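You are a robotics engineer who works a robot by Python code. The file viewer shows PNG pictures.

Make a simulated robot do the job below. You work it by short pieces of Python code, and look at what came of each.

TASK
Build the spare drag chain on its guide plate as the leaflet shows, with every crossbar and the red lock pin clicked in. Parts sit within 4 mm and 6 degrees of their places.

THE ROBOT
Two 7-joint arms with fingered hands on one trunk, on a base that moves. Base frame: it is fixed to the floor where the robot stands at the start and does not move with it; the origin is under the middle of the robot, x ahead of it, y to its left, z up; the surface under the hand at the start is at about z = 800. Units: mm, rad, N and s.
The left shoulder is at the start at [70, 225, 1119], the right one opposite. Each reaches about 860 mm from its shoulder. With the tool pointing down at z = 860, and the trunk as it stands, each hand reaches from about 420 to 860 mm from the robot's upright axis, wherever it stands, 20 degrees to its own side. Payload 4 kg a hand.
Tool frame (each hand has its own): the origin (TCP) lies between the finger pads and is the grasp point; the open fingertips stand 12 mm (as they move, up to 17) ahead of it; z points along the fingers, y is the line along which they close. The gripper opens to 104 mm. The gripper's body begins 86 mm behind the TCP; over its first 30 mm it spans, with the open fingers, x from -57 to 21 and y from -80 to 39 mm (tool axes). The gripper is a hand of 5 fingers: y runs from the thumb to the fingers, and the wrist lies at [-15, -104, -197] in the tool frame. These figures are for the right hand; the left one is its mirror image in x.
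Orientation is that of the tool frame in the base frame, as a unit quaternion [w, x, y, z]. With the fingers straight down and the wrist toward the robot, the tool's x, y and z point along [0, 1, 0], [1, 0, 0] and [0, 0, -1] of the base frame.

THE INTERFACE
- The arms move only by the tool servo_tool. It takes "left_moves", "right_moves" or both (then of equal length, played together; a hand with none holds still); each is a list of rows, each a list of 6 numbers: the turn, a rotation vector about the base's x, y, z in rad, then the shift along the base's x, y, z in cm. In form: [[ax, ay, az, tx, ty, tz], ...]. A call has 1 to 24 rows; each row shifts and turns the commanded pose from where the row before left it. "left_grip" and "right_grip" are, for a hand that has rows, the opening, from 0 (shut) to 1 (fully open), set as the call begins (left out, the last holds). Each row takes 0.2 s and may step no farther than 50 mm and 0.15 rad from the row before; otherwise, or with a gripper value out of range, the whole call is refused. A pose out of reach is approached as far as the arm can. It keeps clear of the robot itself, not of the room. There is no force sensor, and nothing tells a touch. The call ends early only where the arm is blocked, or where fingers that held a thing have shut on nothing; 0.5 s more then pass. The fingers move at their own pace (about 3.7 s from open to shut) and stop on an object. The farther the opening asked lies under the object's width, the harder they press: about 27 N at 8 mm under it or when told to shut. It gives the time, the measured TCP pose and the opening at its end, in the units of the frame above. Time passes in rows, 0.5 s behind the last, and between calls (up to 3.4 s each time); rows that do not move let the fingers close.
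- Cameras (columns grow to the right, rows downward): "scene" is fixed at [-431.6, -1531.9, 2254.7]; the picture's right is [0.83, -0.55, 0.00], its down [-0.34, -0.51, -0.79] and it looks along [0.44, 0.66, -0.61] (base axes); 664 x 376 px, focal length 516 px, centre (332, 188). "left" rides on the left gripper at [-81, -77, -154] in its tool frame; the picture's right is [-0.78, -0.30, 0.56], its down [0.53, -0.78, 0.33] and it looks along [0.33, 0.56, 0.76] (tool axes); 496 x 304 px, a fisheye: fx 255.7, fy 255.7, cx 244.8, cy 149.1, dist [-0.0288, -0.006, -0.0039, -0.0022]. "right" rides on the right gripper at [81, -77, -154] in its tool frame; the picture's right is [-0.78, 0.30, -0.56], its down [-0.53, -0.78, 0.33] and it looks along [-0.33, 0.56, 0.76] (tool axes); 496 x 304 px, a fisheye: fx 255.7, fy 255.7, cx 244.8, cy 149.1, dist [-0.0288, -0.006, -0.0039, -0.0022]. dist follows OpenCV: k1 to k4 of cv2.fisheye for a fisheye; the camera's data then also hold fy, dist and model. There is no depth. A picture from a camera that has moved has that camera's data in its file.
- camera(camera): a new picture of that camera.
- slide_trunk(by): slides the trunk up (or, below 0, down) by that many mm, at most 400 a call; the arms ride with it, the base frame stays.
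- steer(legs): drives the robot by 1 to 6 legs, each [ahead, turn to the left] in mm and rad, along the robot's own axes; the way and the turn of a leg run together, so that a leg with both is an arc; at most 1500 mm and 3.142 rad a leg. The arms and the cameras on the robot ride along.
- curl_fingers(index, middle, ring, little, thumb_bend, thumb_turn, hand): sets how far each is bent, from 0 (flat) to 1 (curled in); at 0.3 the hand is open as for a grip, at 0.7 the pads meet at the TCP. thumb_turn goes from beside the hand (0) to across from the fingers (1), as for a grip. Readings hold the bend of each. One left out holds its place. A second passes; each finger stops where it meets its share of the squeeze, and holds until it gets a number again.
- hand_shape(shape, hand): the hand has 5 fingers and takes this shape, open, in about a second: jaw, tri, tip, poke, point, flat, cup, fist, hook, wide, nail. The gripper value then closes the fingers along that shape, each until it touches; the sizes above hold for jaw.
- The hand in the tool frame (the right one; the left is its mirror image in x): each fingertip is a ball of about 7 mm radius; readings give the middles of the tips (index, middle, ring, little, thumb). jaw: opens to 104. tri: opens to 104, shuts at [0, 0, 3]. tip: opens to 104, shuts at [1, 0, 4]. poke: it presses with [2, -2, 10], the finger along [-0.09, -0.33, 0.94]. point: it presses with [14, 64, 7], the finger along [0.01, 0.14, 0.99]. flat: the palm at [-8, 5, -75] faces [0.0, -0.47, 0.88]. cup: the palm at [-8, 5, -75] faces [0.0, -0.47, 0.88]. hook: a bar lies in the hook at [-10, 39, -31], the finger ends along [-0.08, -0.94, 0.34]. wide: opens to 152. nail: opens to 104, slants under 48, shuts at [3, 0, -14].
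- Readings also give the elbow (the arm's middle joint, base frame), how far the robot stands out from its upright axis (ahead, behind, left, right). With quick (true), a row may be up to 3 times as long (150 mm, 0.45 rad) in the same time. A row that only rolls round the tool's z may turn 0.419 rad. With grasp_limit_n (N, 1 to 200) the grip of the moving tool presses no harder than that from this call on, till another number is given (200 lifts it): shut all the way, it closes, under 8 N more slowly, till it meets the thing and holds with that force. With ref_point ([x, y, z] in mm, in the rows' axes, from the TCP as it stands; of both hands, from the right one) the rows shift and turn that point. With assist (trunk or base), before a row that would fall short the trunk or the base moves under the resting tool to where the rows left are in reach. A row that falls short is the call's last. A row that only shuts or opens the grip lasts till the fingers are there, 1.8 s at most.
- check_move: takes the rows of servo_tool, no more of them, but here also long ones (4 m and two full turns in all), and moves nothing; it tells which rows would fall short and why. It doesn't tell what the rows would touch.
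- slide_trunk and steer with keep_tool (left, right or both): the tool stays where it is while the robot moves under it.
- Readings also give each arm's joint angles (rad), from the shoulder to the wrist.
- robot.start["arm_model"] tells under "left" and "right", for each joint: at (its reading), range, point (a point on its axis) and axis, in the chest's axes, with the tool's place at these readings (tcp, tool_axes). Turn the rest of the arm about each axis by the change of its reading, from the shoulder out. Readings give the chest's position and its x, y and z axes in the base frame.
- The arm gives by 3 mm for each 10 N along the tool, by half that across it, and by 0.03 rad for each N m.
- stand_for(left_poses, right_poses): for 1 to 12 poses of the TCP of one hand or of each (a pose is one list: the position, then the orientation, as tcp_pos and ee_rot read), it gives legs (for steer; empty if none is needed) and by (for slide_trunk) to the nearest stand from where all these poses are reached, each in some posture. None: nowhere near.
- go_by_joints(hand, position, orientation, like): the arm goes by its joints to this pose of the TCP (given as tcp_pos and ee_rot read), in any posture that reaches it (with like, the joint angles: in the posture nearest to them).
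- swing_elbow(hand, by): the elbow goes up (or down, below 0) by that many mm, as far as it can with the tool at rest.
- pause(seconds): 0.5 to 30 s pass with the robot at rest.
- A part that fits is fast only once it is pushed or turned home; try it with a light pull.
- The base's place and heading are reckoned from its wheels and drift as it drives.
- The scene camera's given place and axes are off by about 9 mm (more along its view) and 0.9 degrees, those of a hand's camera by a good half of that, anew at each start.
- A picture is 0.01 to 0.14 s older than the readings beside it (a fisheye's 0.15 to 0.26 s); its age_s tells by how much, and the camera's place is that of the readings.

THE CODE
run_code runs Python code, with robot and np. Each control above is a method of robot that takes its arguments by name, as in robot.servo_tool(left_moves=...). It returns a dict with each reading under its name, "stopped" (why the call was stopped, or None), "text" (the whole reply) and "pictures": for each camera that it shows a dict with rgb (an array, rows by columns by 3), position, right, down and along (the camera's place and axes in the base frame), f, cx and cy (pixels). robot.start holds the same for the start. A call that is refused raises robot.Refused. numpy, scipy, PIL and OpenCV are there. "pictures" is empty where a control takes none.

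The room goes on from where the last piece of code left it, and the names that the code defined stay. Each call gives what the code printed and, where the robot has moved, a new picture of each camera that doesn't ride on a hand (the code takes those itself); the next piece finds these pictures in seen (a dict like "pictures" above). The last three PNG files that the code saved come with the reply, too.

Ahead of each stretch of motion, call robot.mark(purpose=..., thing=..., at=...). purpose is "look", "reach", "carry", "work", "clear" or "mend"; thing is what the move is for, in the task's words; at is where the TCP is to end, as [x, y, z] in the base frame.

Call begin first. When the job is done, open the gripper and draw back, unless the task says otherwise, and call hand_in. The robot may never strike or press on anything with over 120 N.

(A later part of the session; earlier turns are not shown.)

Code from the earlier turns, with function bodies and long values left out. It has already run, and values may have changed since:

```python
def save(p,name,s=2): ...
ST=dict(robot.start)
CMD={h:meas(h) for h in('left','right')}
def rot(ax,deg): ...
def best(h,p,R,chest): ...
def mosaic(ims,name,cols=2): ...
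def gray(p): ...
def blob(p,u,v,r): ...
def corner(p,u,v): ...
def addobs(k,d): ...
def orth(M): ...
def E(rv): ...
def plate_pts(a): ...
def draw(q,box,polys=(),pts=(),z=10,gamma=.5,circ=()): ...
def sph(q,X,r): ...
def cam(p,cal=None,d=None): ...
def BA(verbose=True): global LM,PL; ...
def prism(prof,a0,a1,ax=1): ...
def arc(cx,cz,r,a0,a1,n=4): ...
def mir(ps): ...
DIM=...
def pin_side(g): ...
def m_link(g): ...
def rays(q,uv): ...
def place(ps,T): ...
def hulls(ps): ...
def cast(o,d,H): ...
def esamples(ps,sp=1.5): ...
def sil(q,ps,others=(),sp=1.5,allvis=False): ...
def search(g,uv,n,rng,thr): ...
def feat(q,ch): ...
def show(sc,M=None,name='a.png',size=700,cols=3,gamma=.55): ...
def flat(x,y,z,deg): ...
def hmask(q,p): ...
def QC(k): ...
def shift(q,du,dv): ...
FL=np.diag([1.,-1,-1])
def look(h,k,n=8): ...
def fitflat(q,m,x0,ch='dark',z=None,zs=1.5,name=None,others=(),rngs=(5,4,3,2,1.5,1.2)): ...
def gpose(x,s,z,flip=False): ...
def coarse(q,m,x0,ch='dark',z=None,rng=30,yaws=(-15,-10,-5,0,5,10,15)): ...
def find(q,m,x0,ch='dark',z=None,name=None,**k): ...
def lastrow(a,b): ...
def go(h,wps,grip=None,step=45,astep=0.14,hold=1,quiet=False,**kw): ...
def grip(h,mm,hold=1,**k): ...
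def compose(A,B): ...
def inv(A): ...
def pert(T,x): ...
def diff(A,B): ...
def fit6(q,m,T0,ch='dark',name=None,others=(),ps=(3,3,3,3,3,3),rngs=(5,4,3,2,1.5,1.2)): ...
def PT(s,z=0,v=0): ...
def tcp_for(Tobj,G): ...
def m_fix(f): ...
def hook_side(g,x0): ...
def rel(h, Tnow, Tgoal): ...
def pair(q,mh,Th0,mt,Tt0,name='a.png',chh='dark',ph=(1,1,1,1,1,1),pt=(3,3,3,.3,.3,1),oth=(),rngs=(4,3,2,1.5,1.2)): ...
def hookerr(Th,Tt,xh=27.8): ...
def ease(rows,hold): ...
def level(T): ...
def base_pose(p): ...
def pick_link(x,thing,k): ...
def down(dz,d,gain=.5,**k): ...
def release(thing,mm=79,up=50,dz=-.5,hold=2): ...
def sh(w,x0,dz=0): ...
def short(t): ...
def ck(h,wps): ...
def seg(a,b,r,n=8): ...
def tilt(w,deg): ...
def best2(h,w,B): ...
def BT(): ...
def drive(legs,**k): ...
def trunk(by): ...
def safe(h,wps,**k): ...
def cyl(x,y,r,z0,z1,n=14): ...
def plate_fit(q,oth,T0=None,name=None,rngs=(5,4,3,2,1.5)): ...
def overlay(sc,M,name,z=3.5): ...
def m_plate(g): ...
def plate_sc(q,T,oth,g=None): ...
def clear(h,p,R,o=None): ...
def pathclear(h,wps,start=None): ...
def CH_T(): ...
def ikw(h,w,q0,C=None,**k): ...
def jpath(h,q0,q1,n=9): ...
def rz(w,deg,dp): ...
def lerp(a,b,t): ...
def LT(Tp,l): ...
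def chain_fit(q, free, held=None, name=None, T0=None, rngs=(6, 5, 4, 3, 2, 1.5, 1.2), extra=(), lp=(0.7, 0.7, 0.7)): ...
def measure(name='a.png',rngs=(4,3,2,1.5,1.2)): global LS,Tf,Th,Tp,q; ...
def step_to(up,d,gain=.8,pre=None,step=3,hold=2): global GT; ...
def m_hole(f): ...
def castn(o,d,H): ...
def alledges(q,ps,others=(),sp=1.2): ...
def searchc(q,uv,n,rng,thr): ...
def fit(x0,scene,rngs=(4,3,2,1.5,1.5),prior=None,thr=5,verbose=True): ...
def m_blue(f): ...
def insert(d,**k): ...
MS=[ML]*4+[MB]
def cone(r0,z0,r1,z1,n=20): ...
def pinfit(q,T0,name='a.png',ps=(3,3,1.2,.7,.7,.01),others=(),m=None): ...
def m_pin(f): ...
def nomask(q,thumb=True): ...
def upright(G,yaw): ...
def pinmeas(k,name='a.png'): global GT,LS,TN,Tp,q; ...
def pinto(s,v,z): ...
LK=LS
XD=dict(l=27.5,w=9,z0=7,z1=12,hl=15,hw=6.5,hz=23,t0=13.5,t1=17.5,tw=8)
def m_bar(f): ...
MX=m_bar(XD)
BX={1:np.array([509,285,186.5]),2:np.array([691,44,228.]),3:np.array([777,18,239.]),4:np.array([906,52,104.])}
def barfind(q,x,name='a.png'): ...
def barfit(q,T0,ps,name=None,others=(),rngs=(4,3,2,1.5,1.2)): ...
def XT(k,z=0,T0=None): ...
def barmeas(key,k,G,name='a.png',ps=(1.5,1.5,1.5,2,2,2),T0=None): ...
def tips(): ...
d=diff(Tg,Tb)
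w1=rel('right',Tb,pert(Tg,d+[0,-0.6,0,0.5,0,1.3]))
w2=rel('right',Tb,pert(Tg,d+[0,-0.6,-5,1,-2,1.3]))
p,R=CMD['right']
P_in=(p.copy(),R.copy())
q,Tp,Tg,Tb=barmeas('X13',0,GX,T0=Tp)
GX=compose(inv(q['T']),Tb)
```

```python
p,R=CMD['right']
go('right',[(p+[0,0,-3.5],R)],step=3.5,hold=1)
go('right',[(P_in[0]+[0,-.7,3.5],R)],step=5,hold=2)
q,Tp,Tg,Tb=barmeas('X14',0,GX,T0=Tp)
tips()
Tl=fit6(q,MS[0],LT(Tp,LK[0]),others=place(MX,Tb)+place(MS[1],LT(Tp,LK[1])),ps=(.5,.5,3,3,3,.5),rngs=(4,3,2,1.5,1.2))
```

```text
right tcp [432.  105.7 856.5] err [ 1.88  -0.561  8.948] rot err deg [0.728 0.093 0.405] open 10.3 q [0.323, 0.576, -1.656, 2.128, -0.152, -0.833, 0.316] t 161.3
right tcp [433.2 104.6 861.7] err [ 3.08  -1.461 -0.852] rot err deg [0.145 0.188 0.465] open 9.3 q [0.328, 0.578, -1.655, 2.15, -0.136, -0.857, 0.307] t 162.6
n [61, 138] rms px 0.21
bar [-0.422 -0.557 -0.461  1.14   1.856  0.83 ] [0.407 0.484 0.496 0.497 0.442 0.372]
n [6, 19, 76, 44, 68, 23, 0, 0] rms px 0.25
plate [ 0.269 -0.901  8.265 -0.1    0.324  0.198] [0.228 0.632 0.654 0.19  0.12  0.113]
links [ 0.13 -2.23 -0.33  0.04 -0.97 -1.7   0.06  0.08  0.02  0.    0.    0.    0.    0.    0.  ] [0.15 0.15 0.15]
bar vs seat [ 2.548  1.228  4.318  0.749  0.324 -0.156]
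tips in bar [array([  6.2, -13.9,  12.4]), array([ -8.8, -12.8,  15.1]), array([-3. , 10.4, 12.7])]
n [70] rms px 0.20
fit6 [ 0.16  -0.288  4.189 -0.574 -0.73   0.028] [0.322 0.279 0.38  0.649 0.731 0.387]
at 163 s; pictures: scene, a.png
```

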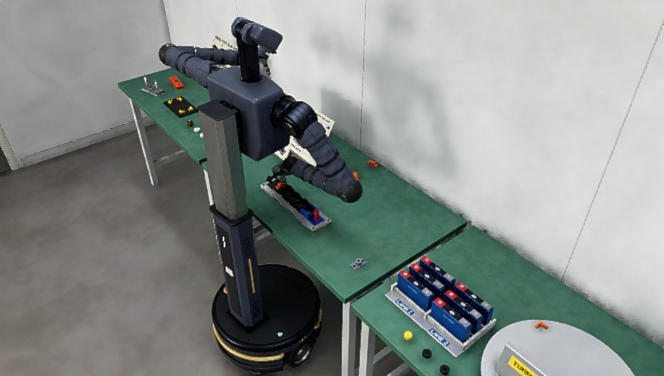

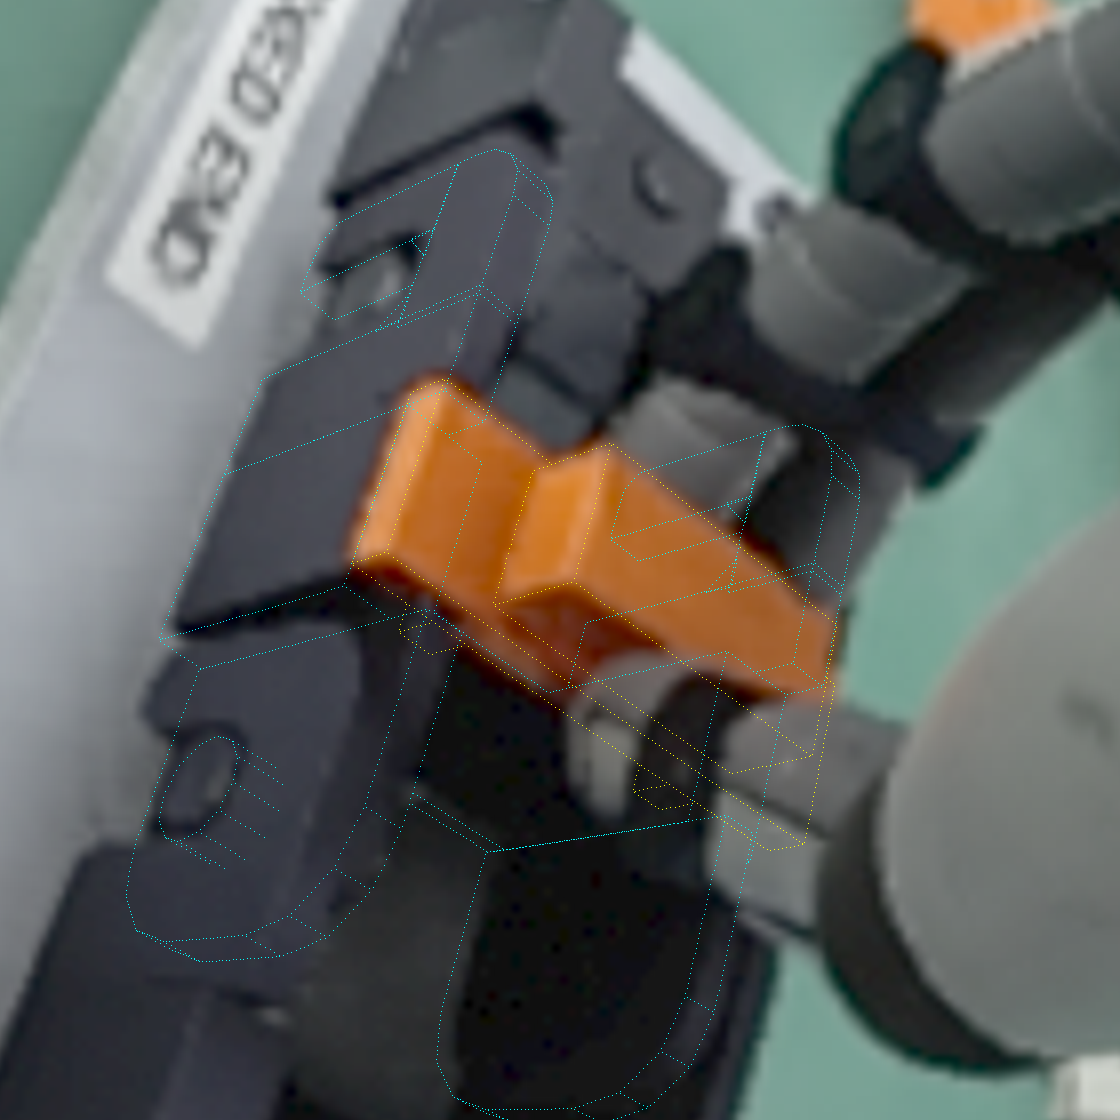

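```python
R=CMD['right'][1]
go('right',[(P_in[0]+[0,-.7,-2.5],R)],step=3,hold=1)
release('first crossbar',mm=32,up=45,dz=0,hold=2)
q=look('right','X15');save(q,'b.png',3)
for fl in(False,True):
    w=gpose(BX[3],0,42,fl);print(fl,ck('right',[w]),pathclear('right',[w]))
print(CMD['right'])
```

```text
right tcp [432.7 104.7 857. ] err [ 2.58  -1.361  0.448] rot err deg [0.285 0.09  0.243] open 9.3 q [0.321, 0.578, -1.653, 2.135, -0.145, -0.841, 0.309] t 163.3
right tcp [431.6 104.6 901.6] err [ 1.48  -1.461  0.048] rot err deg [0.147 0.074 0.458] open 34.4 q [0.367, 0.579, -1.656, 2.272, -0.093, -0.974, 0.295] t 166.2
False every row is in reach [13. 48.]
True every row is in reach [-15. 119.]
(array([430.12 , 106.061, 901.552]), array([[-0.977, -0.053,  0.208],
       [-0.027,  0.992,  0.124],
       [-0.213,  0.115, -0.97 ]]))
at 166 s; pictures: scene, b.png
```

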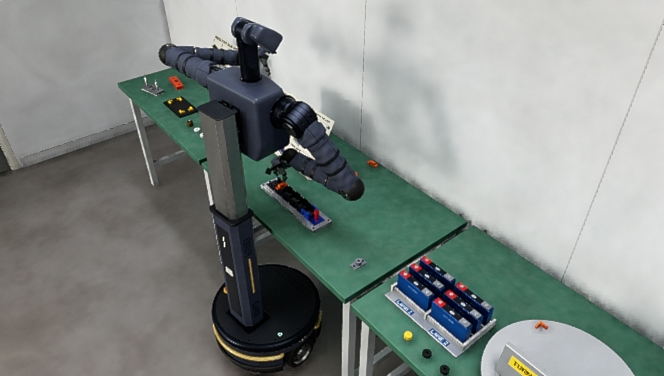

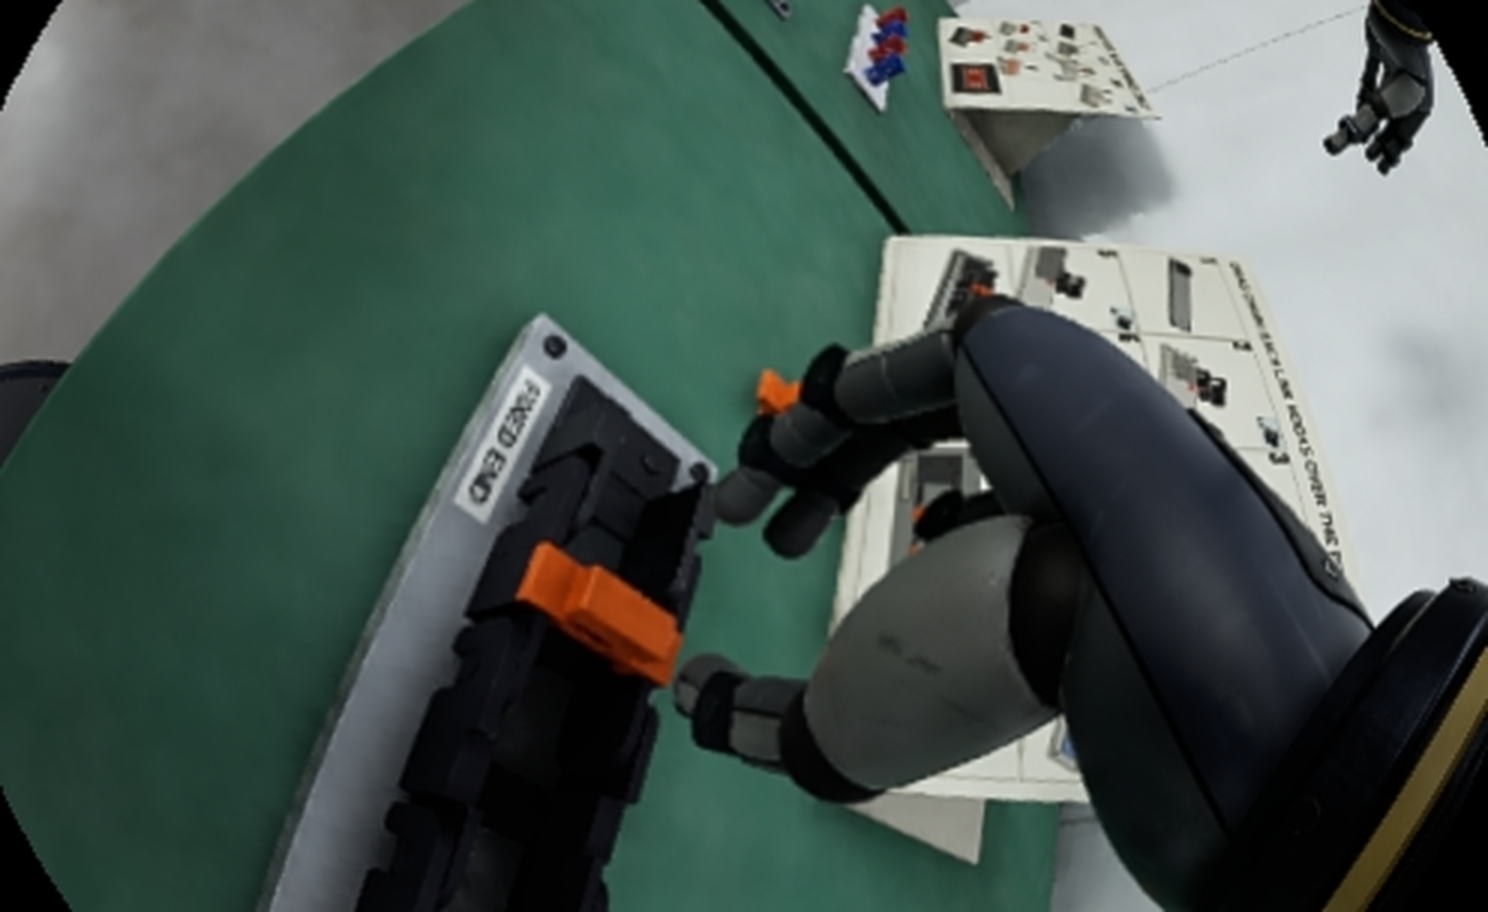

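```python
Tp,ls,_=chain_fit(q,[0,1],extra=[(MX,compose(inv(PT(0)),XT(0)))],name='a.png')
Tg=pert(LT(Tp,ls[0]),[0,0,DIM['hb']-XD['z0'],0,0,90])
Tb=barfit(q,Tg,(1,1,1,2,2,2))
Tl=fit6(q,MS[0],LT(Tp,LK[0]),others=place(MX,Tb)+place(MS[1],LT(Tp,LK[1])),ps=(.5,.5,3,3,3,.5),rngs=(4,3,2,1.5,1.2))
DONE=[0]
w=gpose(BX[1],0,45);m=lerp(CMD['right'],w,.6);m=(m[0]+[0,0,22],m[1])
print(m[0],ck('right',[m,w,gpose(BX[1],0,16)]),pathclear('right',[m,w,gpose(BX[1],0,16)]))
```

```text
n [4, 32, 121, 73, 109, 39, 0, 0] rms px 0.18
plate [ 2.058 -0.138  4.531  0.007  0.513  0.043] [0.162 0.402 0.57  0.159 0.109 0.075]
links [ 0.32 -0.02 -0.09  0.33 -0.51 -0.08 -0.06  0.07  0.02  0.    0.    0.    0.    0.    0.  ] [0.15 0.15 0.15]
n [84, 225] rms px 0.19
bar [-1.033 -0.838 -0.962  0.207  0.062  0.224] [0.311 0.263 0.443 0.371 0.381 0.244]
n [100] rms px 0.19
fit6 [ 0.488  0.283 -0.141  1.874 -1.317  0.451] [0.28  0.221 0.415 0.341 0.671 0.325]
[477.448 213.424 890.521] every row is in reach [ 40. 370.]
at 166 s; pictures: scene, a.png
```

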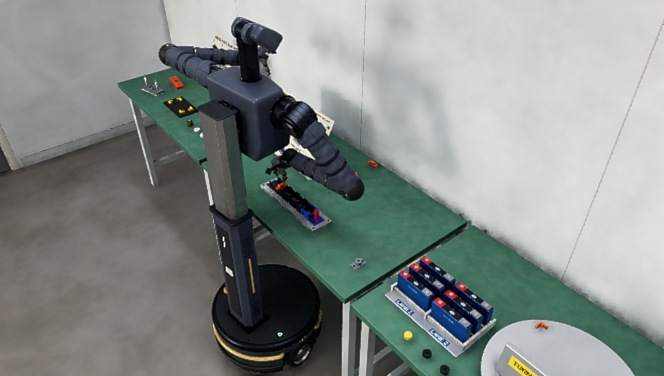

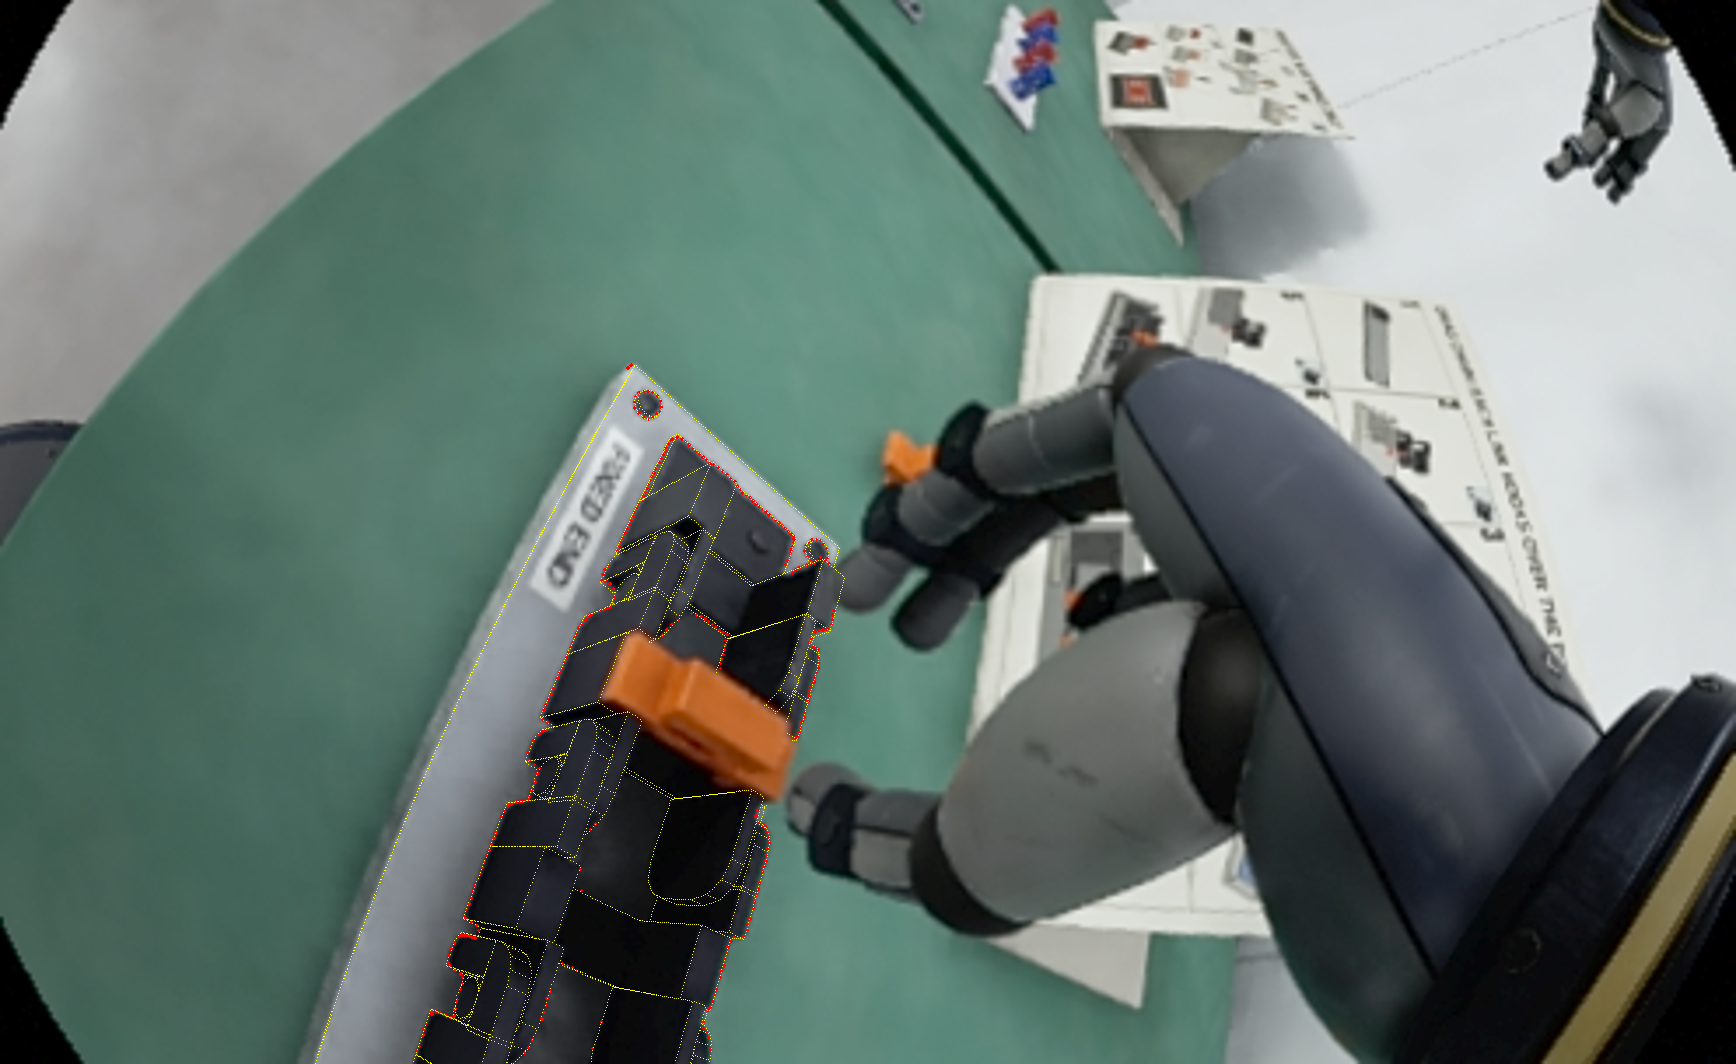

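```python
robot.mark(purpose='reach',thing='second crossbar',at=gpose(BX[1],0,17)[0].tolist())
safe('right',[m,w],grip=36/104,hold=3)
q=look('right','Y1');save(q,'b.png',3)
y=barfind(q,BX[1]);print(y)
Tb=barfit(q,flat(y[0],y[1],y[3],y[2]),(2,2,2,.5,.5,2))
print('tool in bar',diff(Tb,(q['T'][0],q['T'][1]@FL)),ST['right_fingertips'])
```

```text
right tcp [510.2 282.6 846.5] err [ 1.2 -2.4  0. ] rot err deg [0.    0.    0.267] open 37.1 q [0.681, 0.012, -1.578, 1.477, 0.674, -0.838, 0.023] t 168.3
n [85] rms px 0.22
flat [511.631 286.554 186.19  800.64 ] [0.211 0.336 0.272 0.679]
n [145] rms px 0.18
flat [512.1   287.489 187.014 799.021] [0.335 0.399 0.232 0.854]
[512.1   287.489 187.014 799.021]
n [83, 147] rms px 0.19
bar [-0.029 -0.032 -0.224 -0.026  0.223 -0.406] [0.271 0.336 0.695 0.352 0.404 0.259]
tool in bar [ 3.027  2.63  47.717  0.027 -0.223 -0.027] [[9.2, 24.9, 4.4], [-8.9, 24.5, 3.6], [-25.5, -6.5, -55.9], [-35.6, -9.2, -62.1], [-0.3, -26.0, 3.8]]
at 168 s; pictures: scene, b.png, a.png
```

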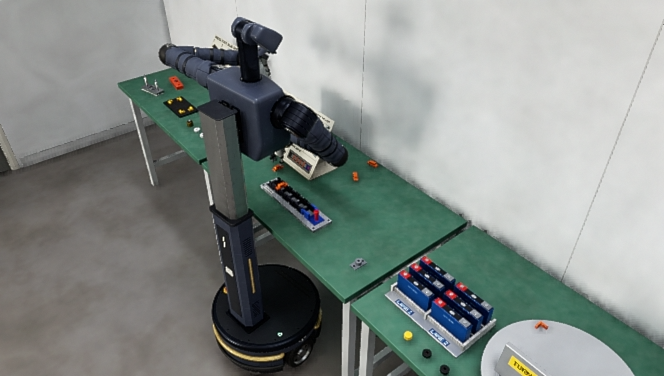

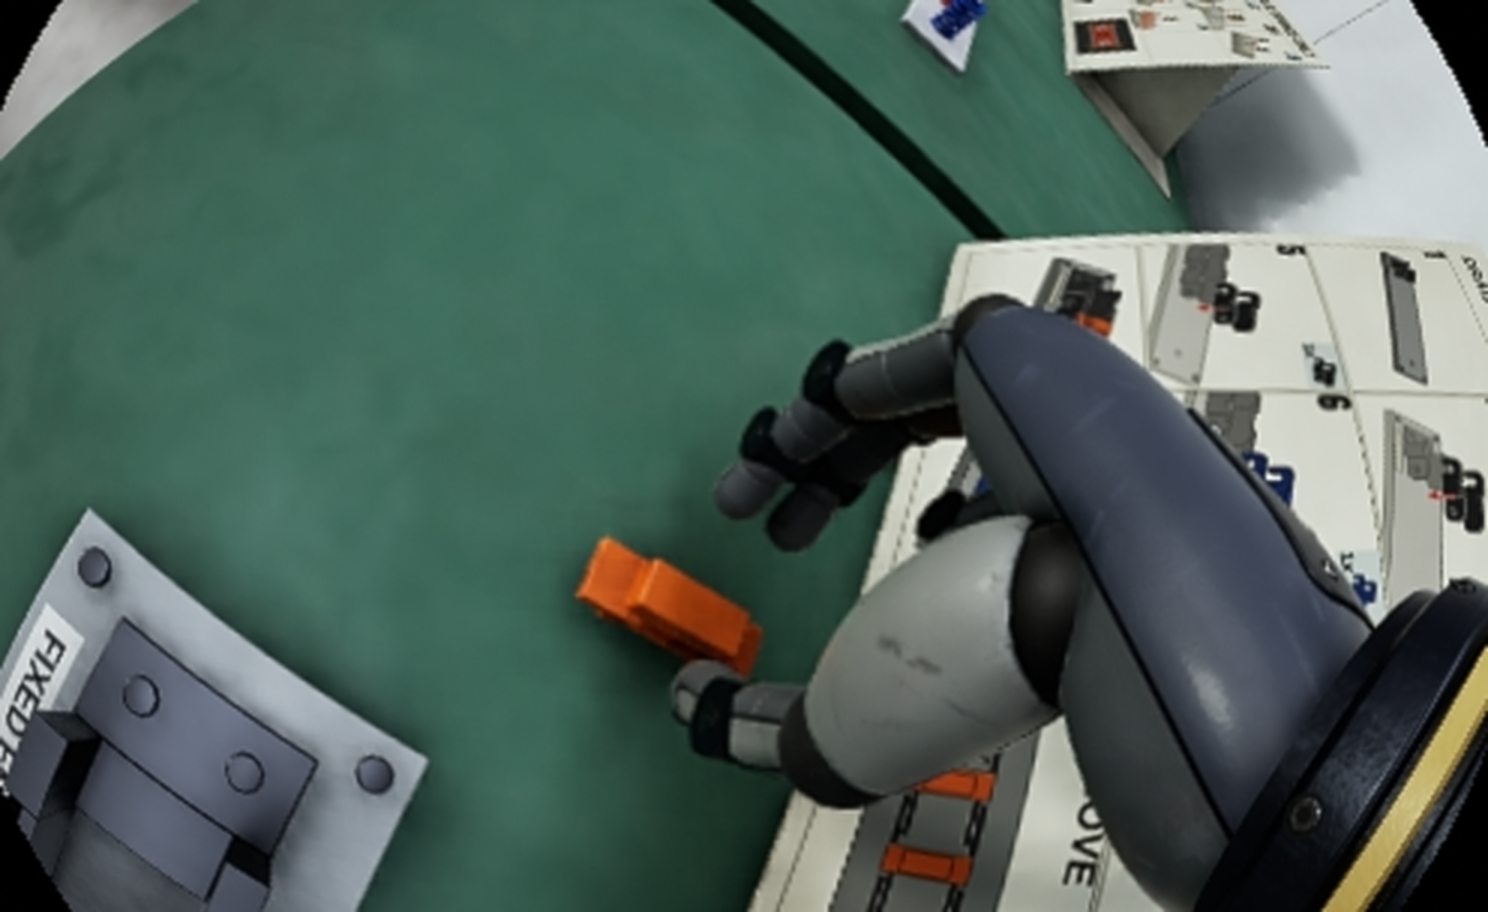

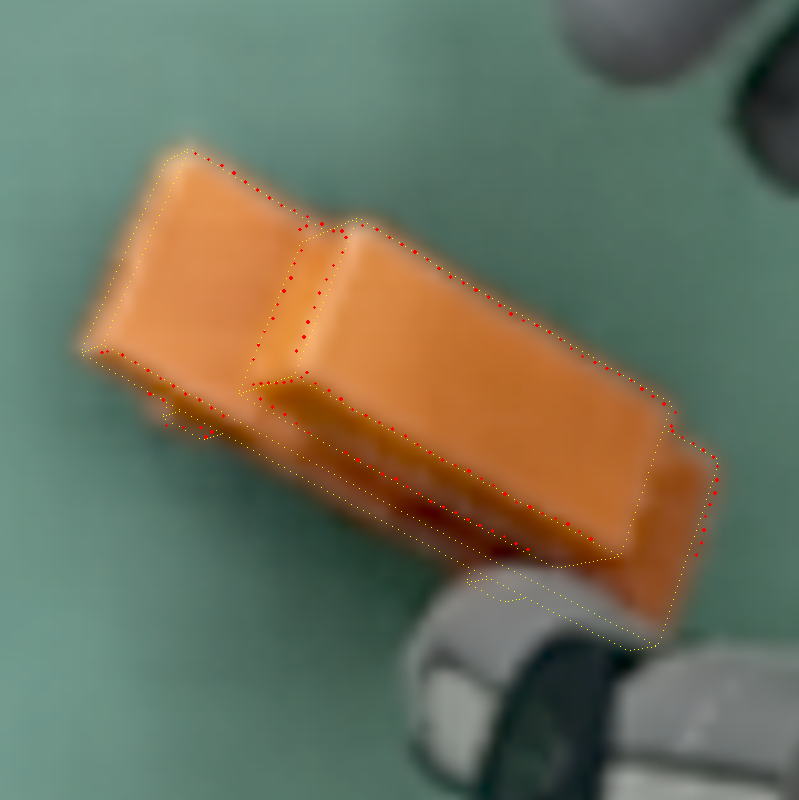

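```python
def tmask(q,r0=217,c0=221):
    q=nomask(q,False);q['mask'][r0:,c0:]=1;return q
Tb=barfit(tmask(q),Tb,(2,2,2,.5,.5,2))
d=diff(Tb,(q['T'][0],q['T'][1]@FL));print(d)
p,R=CMD['right'];p2=p+Tb[1]@[-d[0],-d[1],0]*[1,1,0]+[0,0,18.2-d[2]];R2=rot('z',-d[5])@R
go('right',[(p2+[0,0,12],R2),(p2,R2)],step=18,hold=2)
q=look('right','Y2');Tb=barfit(tmask(q),Tb,(2,2,2,.5,.5,2),name='a.png')
print('tool in bar',diff(Tb,(q['T'][0],q['T'][1]@FL)),ST['right_fingertips'])
```

```text
n [80, 139] rms px 0.18
bar [-0.082 -0.054 -0.123 -0.021  0.172 -0.095] [0.266 0.339 0.696 0.353 0.398 0.259]
[ 2.961  2.671 47.849  0.048 -0.394  0.067]
right tcp [513.5 286.2 816. ] err [ 1.862 -1.79  -0.851] rot err deg [-0.006  0.114  0.334] open 37.1 q [0.653, -0.012, -1.593, 1.367, 0.684, -0.759, -0.03] t 169.6
n [80, 179] rms px 0.19
bar [-0.075  0.223  2.38   0.073  0.021 -0.096] [0.227 0.33  0.569 0.354 0.367 0.258]
tool in bar [ 0.13  -0.284 15.627 -0.026 -0.449  0.116] [[9.2, 24.9, 4.4], [-8.9, 24.5, 3.6], [-25.5, -6.5, -55.9], [-35.6, -9.2, -62.1], [-0.3, -26.0, 3.8]]
at 170 s; pictures: scene, a.png
```

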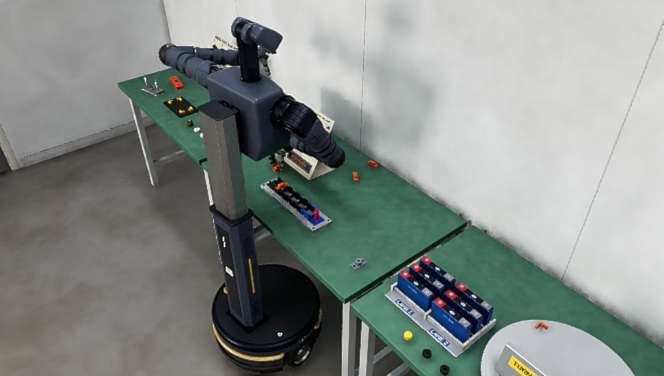

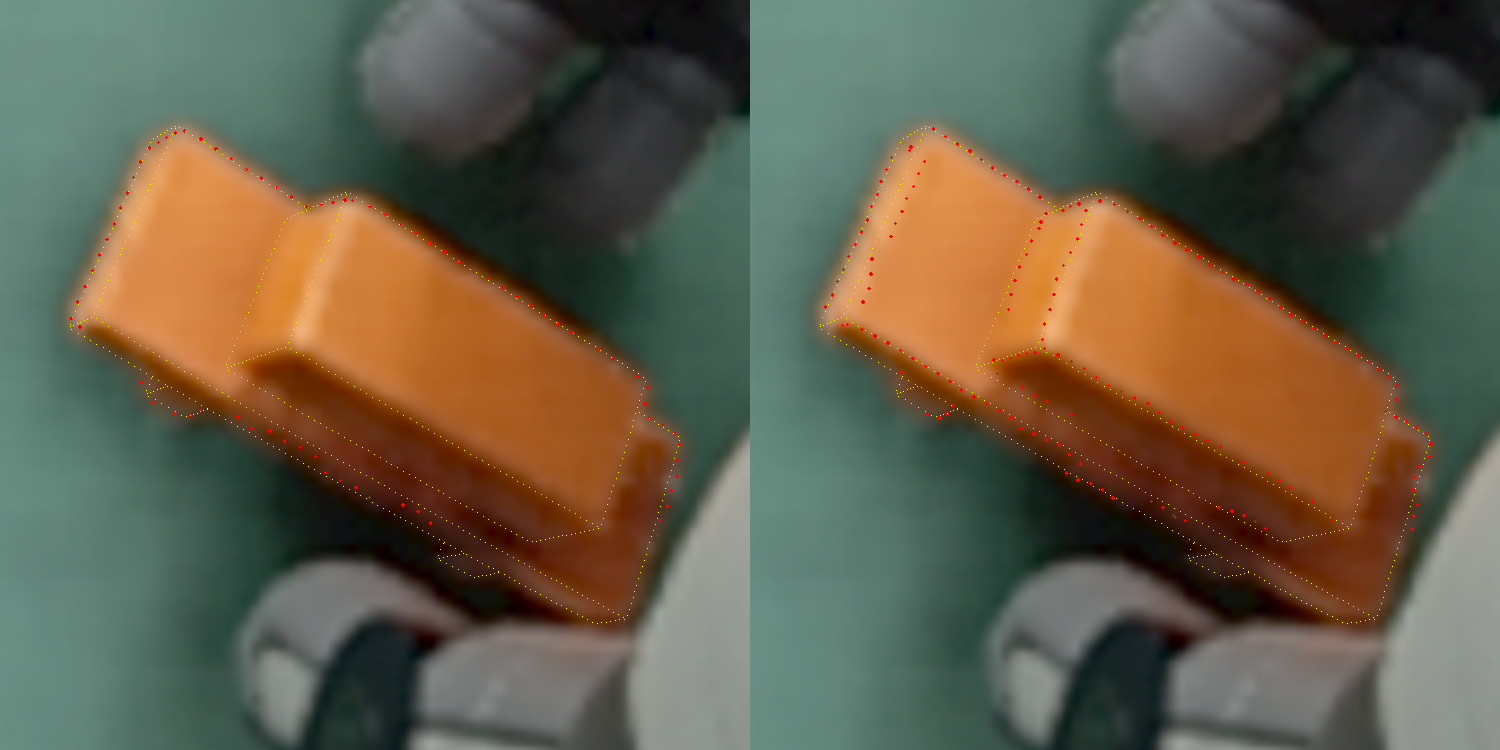

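```python
p,R=CMD['right']
go('right',[(p+[0,0,2.6],R)],grip=3/104,hold=2)
GX=compose(inv((q['T'][0]+[0,0,2.6],q['T'][1])),Tb)
robot.mark(purpose='carry',thing='second crossbar',at=tcp_for(XT(1),GX)[0].tolist())
p=CMD['right'][0]
safe('right',[(p+[0,0,10],R,10),(p+[-14,-35,62],R)],step=30,hold=2)
q=look('right','Y3');Tb=barfit(nomask(q),compose(q['T'],GX),(2,2,2,4,4,4),name='a.png')
GX=compose(inv(q['T']),Tb);tips()
```

```text
right tcp [514.1 287.  817.8] err [ 2.462 -0.99  -1.651] rot err deg [0.    0.    0.334] open 19.3 q [0.656, -0.01, -1.592, 1.375, 0.682, -0.766, -0.024] t 170.7
right tcp [500.4 251.1 880. ] err [ 2.762 -1.89  -1.451] rot err deg [0.    0.    0.334] open 8.3 q [0.684, 0.113, -1.553, 1.696, 0.632, -0.948, 0.093] t 172.6
n [68, 149] rms px 0.20
bar [ 1.117 -0.278 -2.638  4.652 -2.891 -1.055] [0.253 0.381 0.625 0.52  0.652 0.393]
tips in bar [array([ 9.4, -8.8, 17.9]), array([-9.5, -9.2, 18.3]), array([-0.4, 13.9, 16.5])]
at 173 s; pictures: scene, a.png
```

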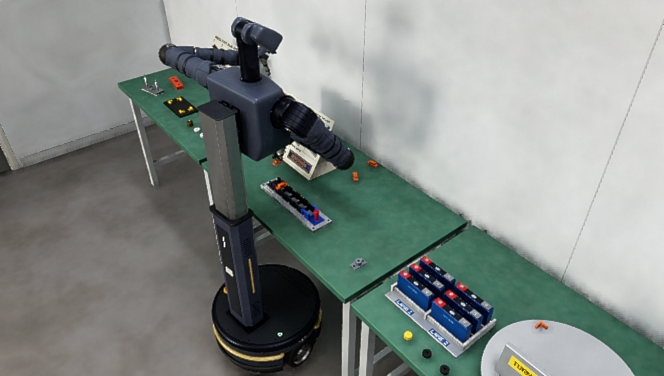

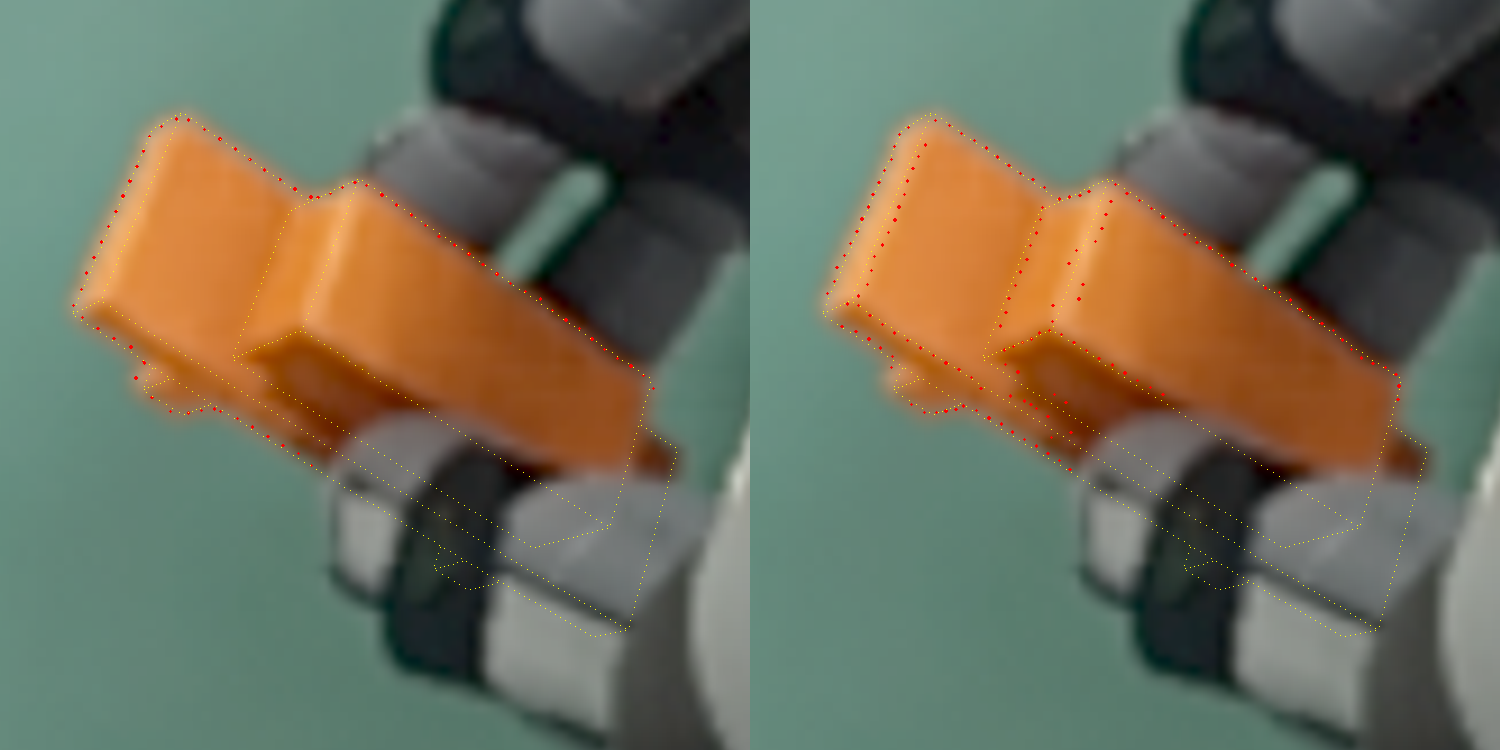

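```python
def nearer(G,mm):
    c=np.array([81,-77,-154.])-G[0];return G[0]+c/np.linalg.norm(c)*mm,G[1]
LK[1]=LK[1]+[.4,0,0]
GX=nearer(GX,3)
w=tcp_for(pert(XT(1,13),[0,-2,0,0,1.5,0]),GX)
m=lerp(CMD['right'],w,.5);m=(m[0]+[0,0,18],m[1]);m2=(w[0]+[0,10,14],w[1])
print(pathclear('right',[m,m2,w]),m[0],m2[0],w[0])
safe('right',[m,m2,w],hold=3)
q,Tp,Tg,Tb=barmeas('Y4',1,GX,ps=(2,2,2,3,3,3))
GX=compose(inv(q['T']),Tb);tips()
```

```text
[ 91. 390.] [466.359 151.854 893.481] [435.08   60.717 883.511] [435.08   50.717 869.511]
right tcp [437.3  50.4 868.4] err [ 2.22  -0.317 -1.111] rot err deg [0.369 0.129 0.25 ] open 7.4 q [0.405, 0.764, -1.635, 2.234, 0.171, -0.744, 0.185] t 174.9
n [67, 130] rms px 0.15
bar [-0.007 -0.215 -2.015 -1.067 -1.143  1.375] [0.328 0.476 0.643 0.662 0.876 0.541]
n [15, 16, 80, 46, 56, 99, 32, 0] rms px 0.21
plate [ 1.871 -0.984  1.651 -0.012  0.167  0.232] [0.166 0.29  0.389 0.191 0.074 0.058]
links [ 0.05  0.1   0.02  0.03 -0.25 -0.07  0.31  0.16 -0.13 -0.07 -0.05 -0.07  0.    0.    0.  ] [0.15 0.15 0.15]
bar vs seat [-0.06  -0.166  9.689 -1.329  0.317  1.304]
tips in bar [array([ 8.1, -9.8, 15.5]), array([-8.3, -9.8, 17.4]), array([ 0.1, 12.5, 16.5])]
at 175 s; pictures: scene, a.png
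```

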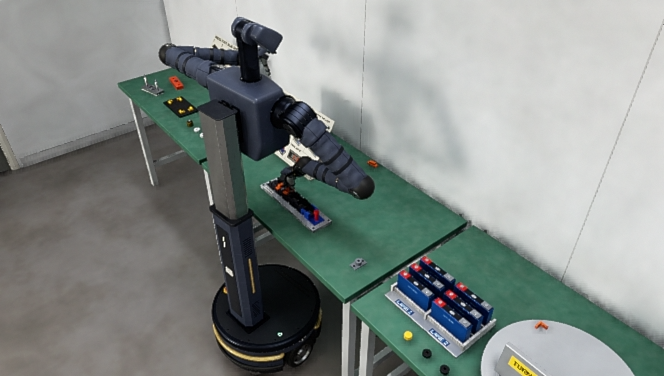

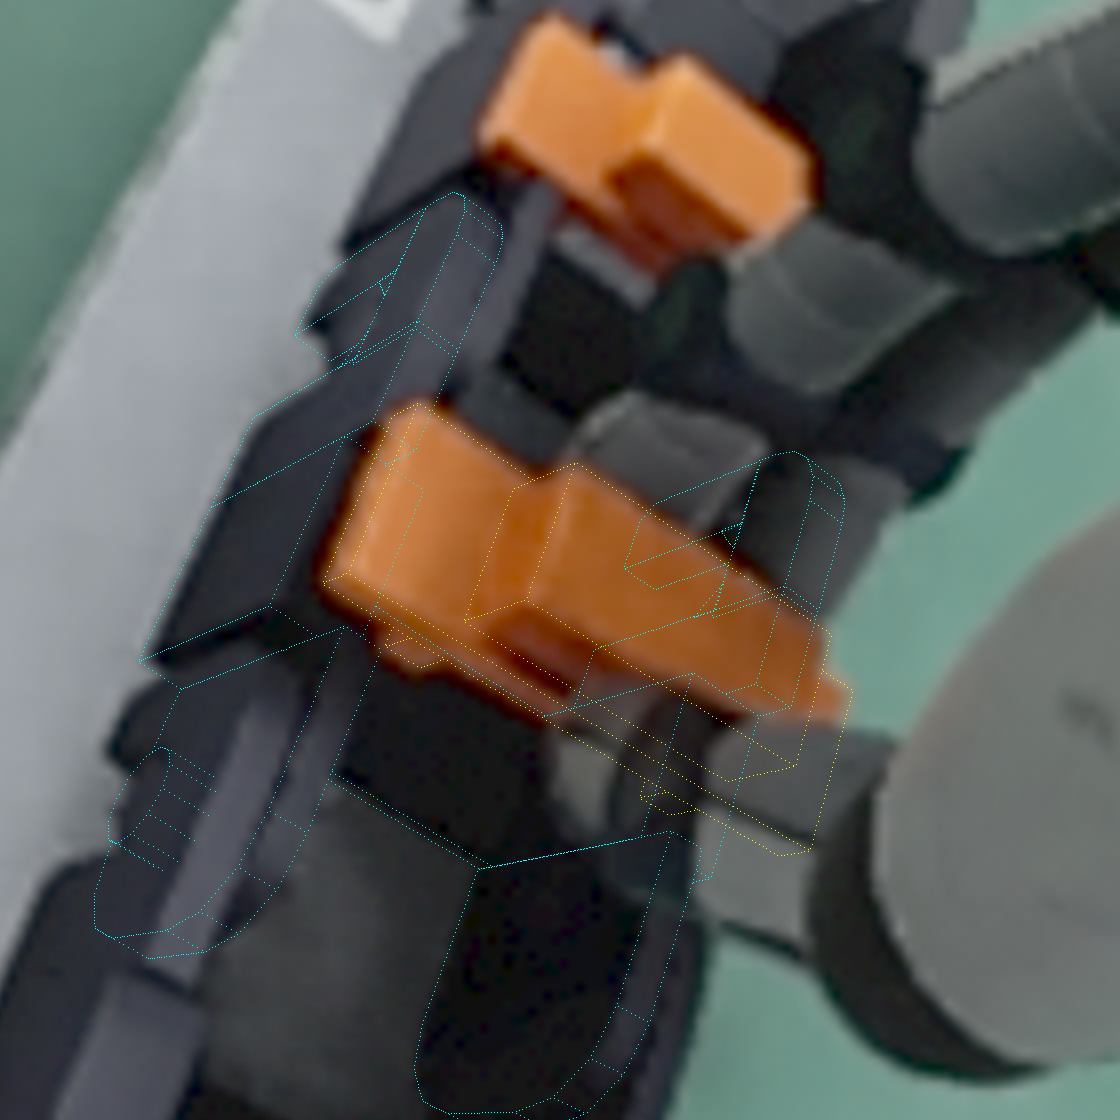

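```python
def tipasym():
    t=np.array([inv(GX)[0]+inv(GX)[1]@np.array(t) for t in np.array(ST['right_fingertips'])[[0,1,4]]]);return (t[2,1]+t[:2,1].mean())/2
d=diff(Tg,Tb)
c=np.array([-.7,-.6,0,.6,0,-1.4])
w1=rel('right',Tb,pert(Tg,d+c+[0,0,-2,0,0,0]));w2=(w1[0]+[0,0,-5.5],w1[1])
go('right',[w1,w2],step=2.8,hold=2)
q,Tp,Tg,Tb=barmeas('Y5',1,GX,T0=Tp)
GX=compose(inv(q['T']),Tb);tips();print(tipasym())
```

```text
right tcp [436.1  49.9 861.7] err [ 0.391 -1.6   -0.318] rot err deg [0.084 0.059 0.582] open 7.7 q [0.384, 0.75, -1.627, 2.213, 0.148, -0.754, 0.199] t 176.0
n [64, 132] rms px 0.15
bar [ 0.379 -0.284 -0.231 -0.779 -0.775 -0.579] [0.346 0.409 0.571 0.623 0.835 0.51 ]
n [15, 16, 80, 53, 51, 95, 26, 0] rms px 0.20
plate [-0.443  0.93   0.21  -0.067  0.005 -0.246] [0.16  0.299 0.361 0.174 0.071 0.058]
links [ 0.11  0.05  0.02  0.06  0.31  0.03  0.32  0.32 -0.   -0.08 -0.04 -0.03  0.    0.    0.  ] [0.15 0.15 0.15]
bar vs seat [-0.66  -1.172  1.928 -1.427 -0.516 -0.425]
tips in bar [array([ 8. , -9.7, 15.5]), array([-8.4, -9.9, 17.6]), array([-0.2, 12.5, 17. ])]
1.3808174472976544
at 176 s; pictures: scene, a.png
```

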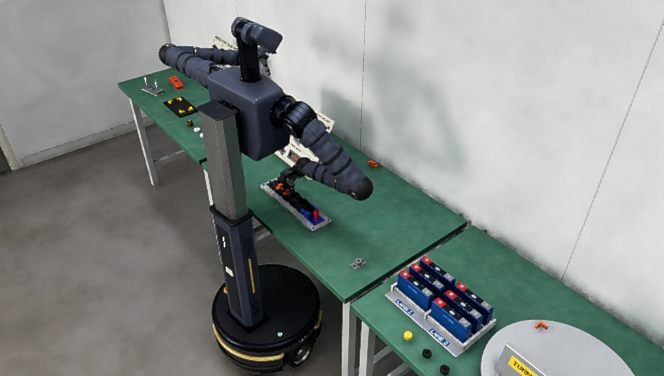

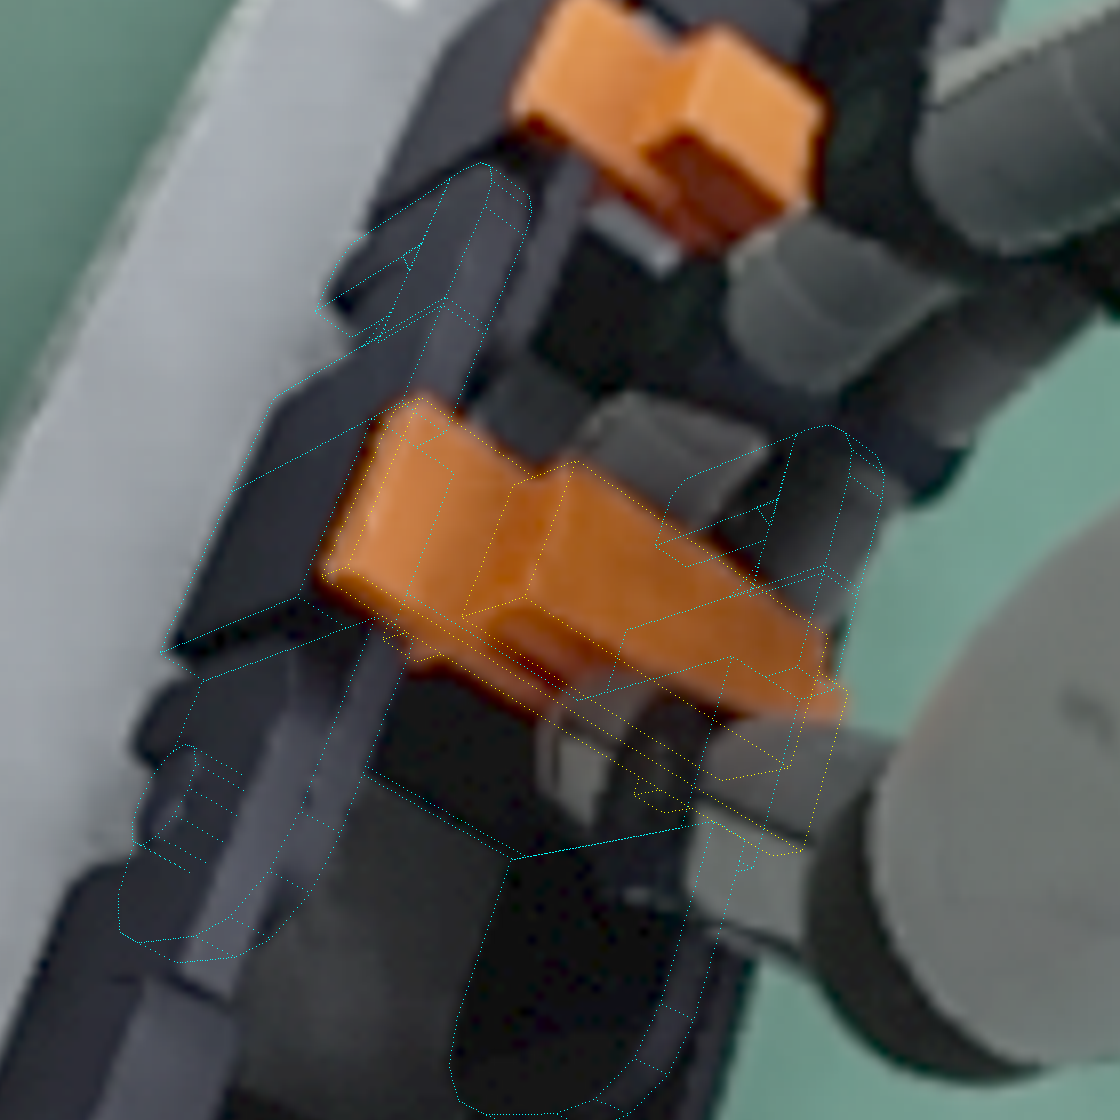

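```python
p,R=CMD['right'];P_in=(p.copy(),R.copy())
robot.mark(purpose='work',thing='second crossbar',at=(p+[0,0,-4]).tolist())
go('right',[(p+[0,-.4,-12.5],R)],step=3.2,hold=2)
q,Tp,Tg,Tb=barmeas('Y6',1,GX,T0=Tp)
GX=compose(inv(q['T']),Tb);tips();print(tipasym())
```

```text
right tcp [436.5  50.9 857.1] err [ 0.791 -0.2    7.582] rot err deg [0.534 0.183 0.716] open 8.2 q [0.38, 0.745, -1.627, 2.196, 0.148, -0.735, 0.195] t 177.7
n [58, 125] rms px 0.16
bar [-1.624 -0.002  0.156  1.357  0.998 -0.747] [0.35  0.558 0.767 0.635 0.73  0.515]
n [15, 16, 75, 51, 54, 83, 23, 0] rms px 0.20
plate [-0.855 -0.4   -5.329 -0.048  0.278 -0.11 ] [0.17  0.319 0.368 0.17  0.073 0.06 ]
links [ 0.1   0.05  0.03 -0.04  0.49  0.02  0.14  0.4  -0.03 -0.06 -0.04  0.    0.    0.    0.  ] [0.15 0.15 0.15]
bar vs seat [-1.742 -1.969 -2.555 -0.478  0.386 -1.019]
tips in bar [array([ 9.5, -9.2, 15.8]), array([-9.6, -9.7, 19. ]), array([ 0.6, 14.2, 16.6])]
2.405813349126901
at 178 s; pictures: scene, a.png
```

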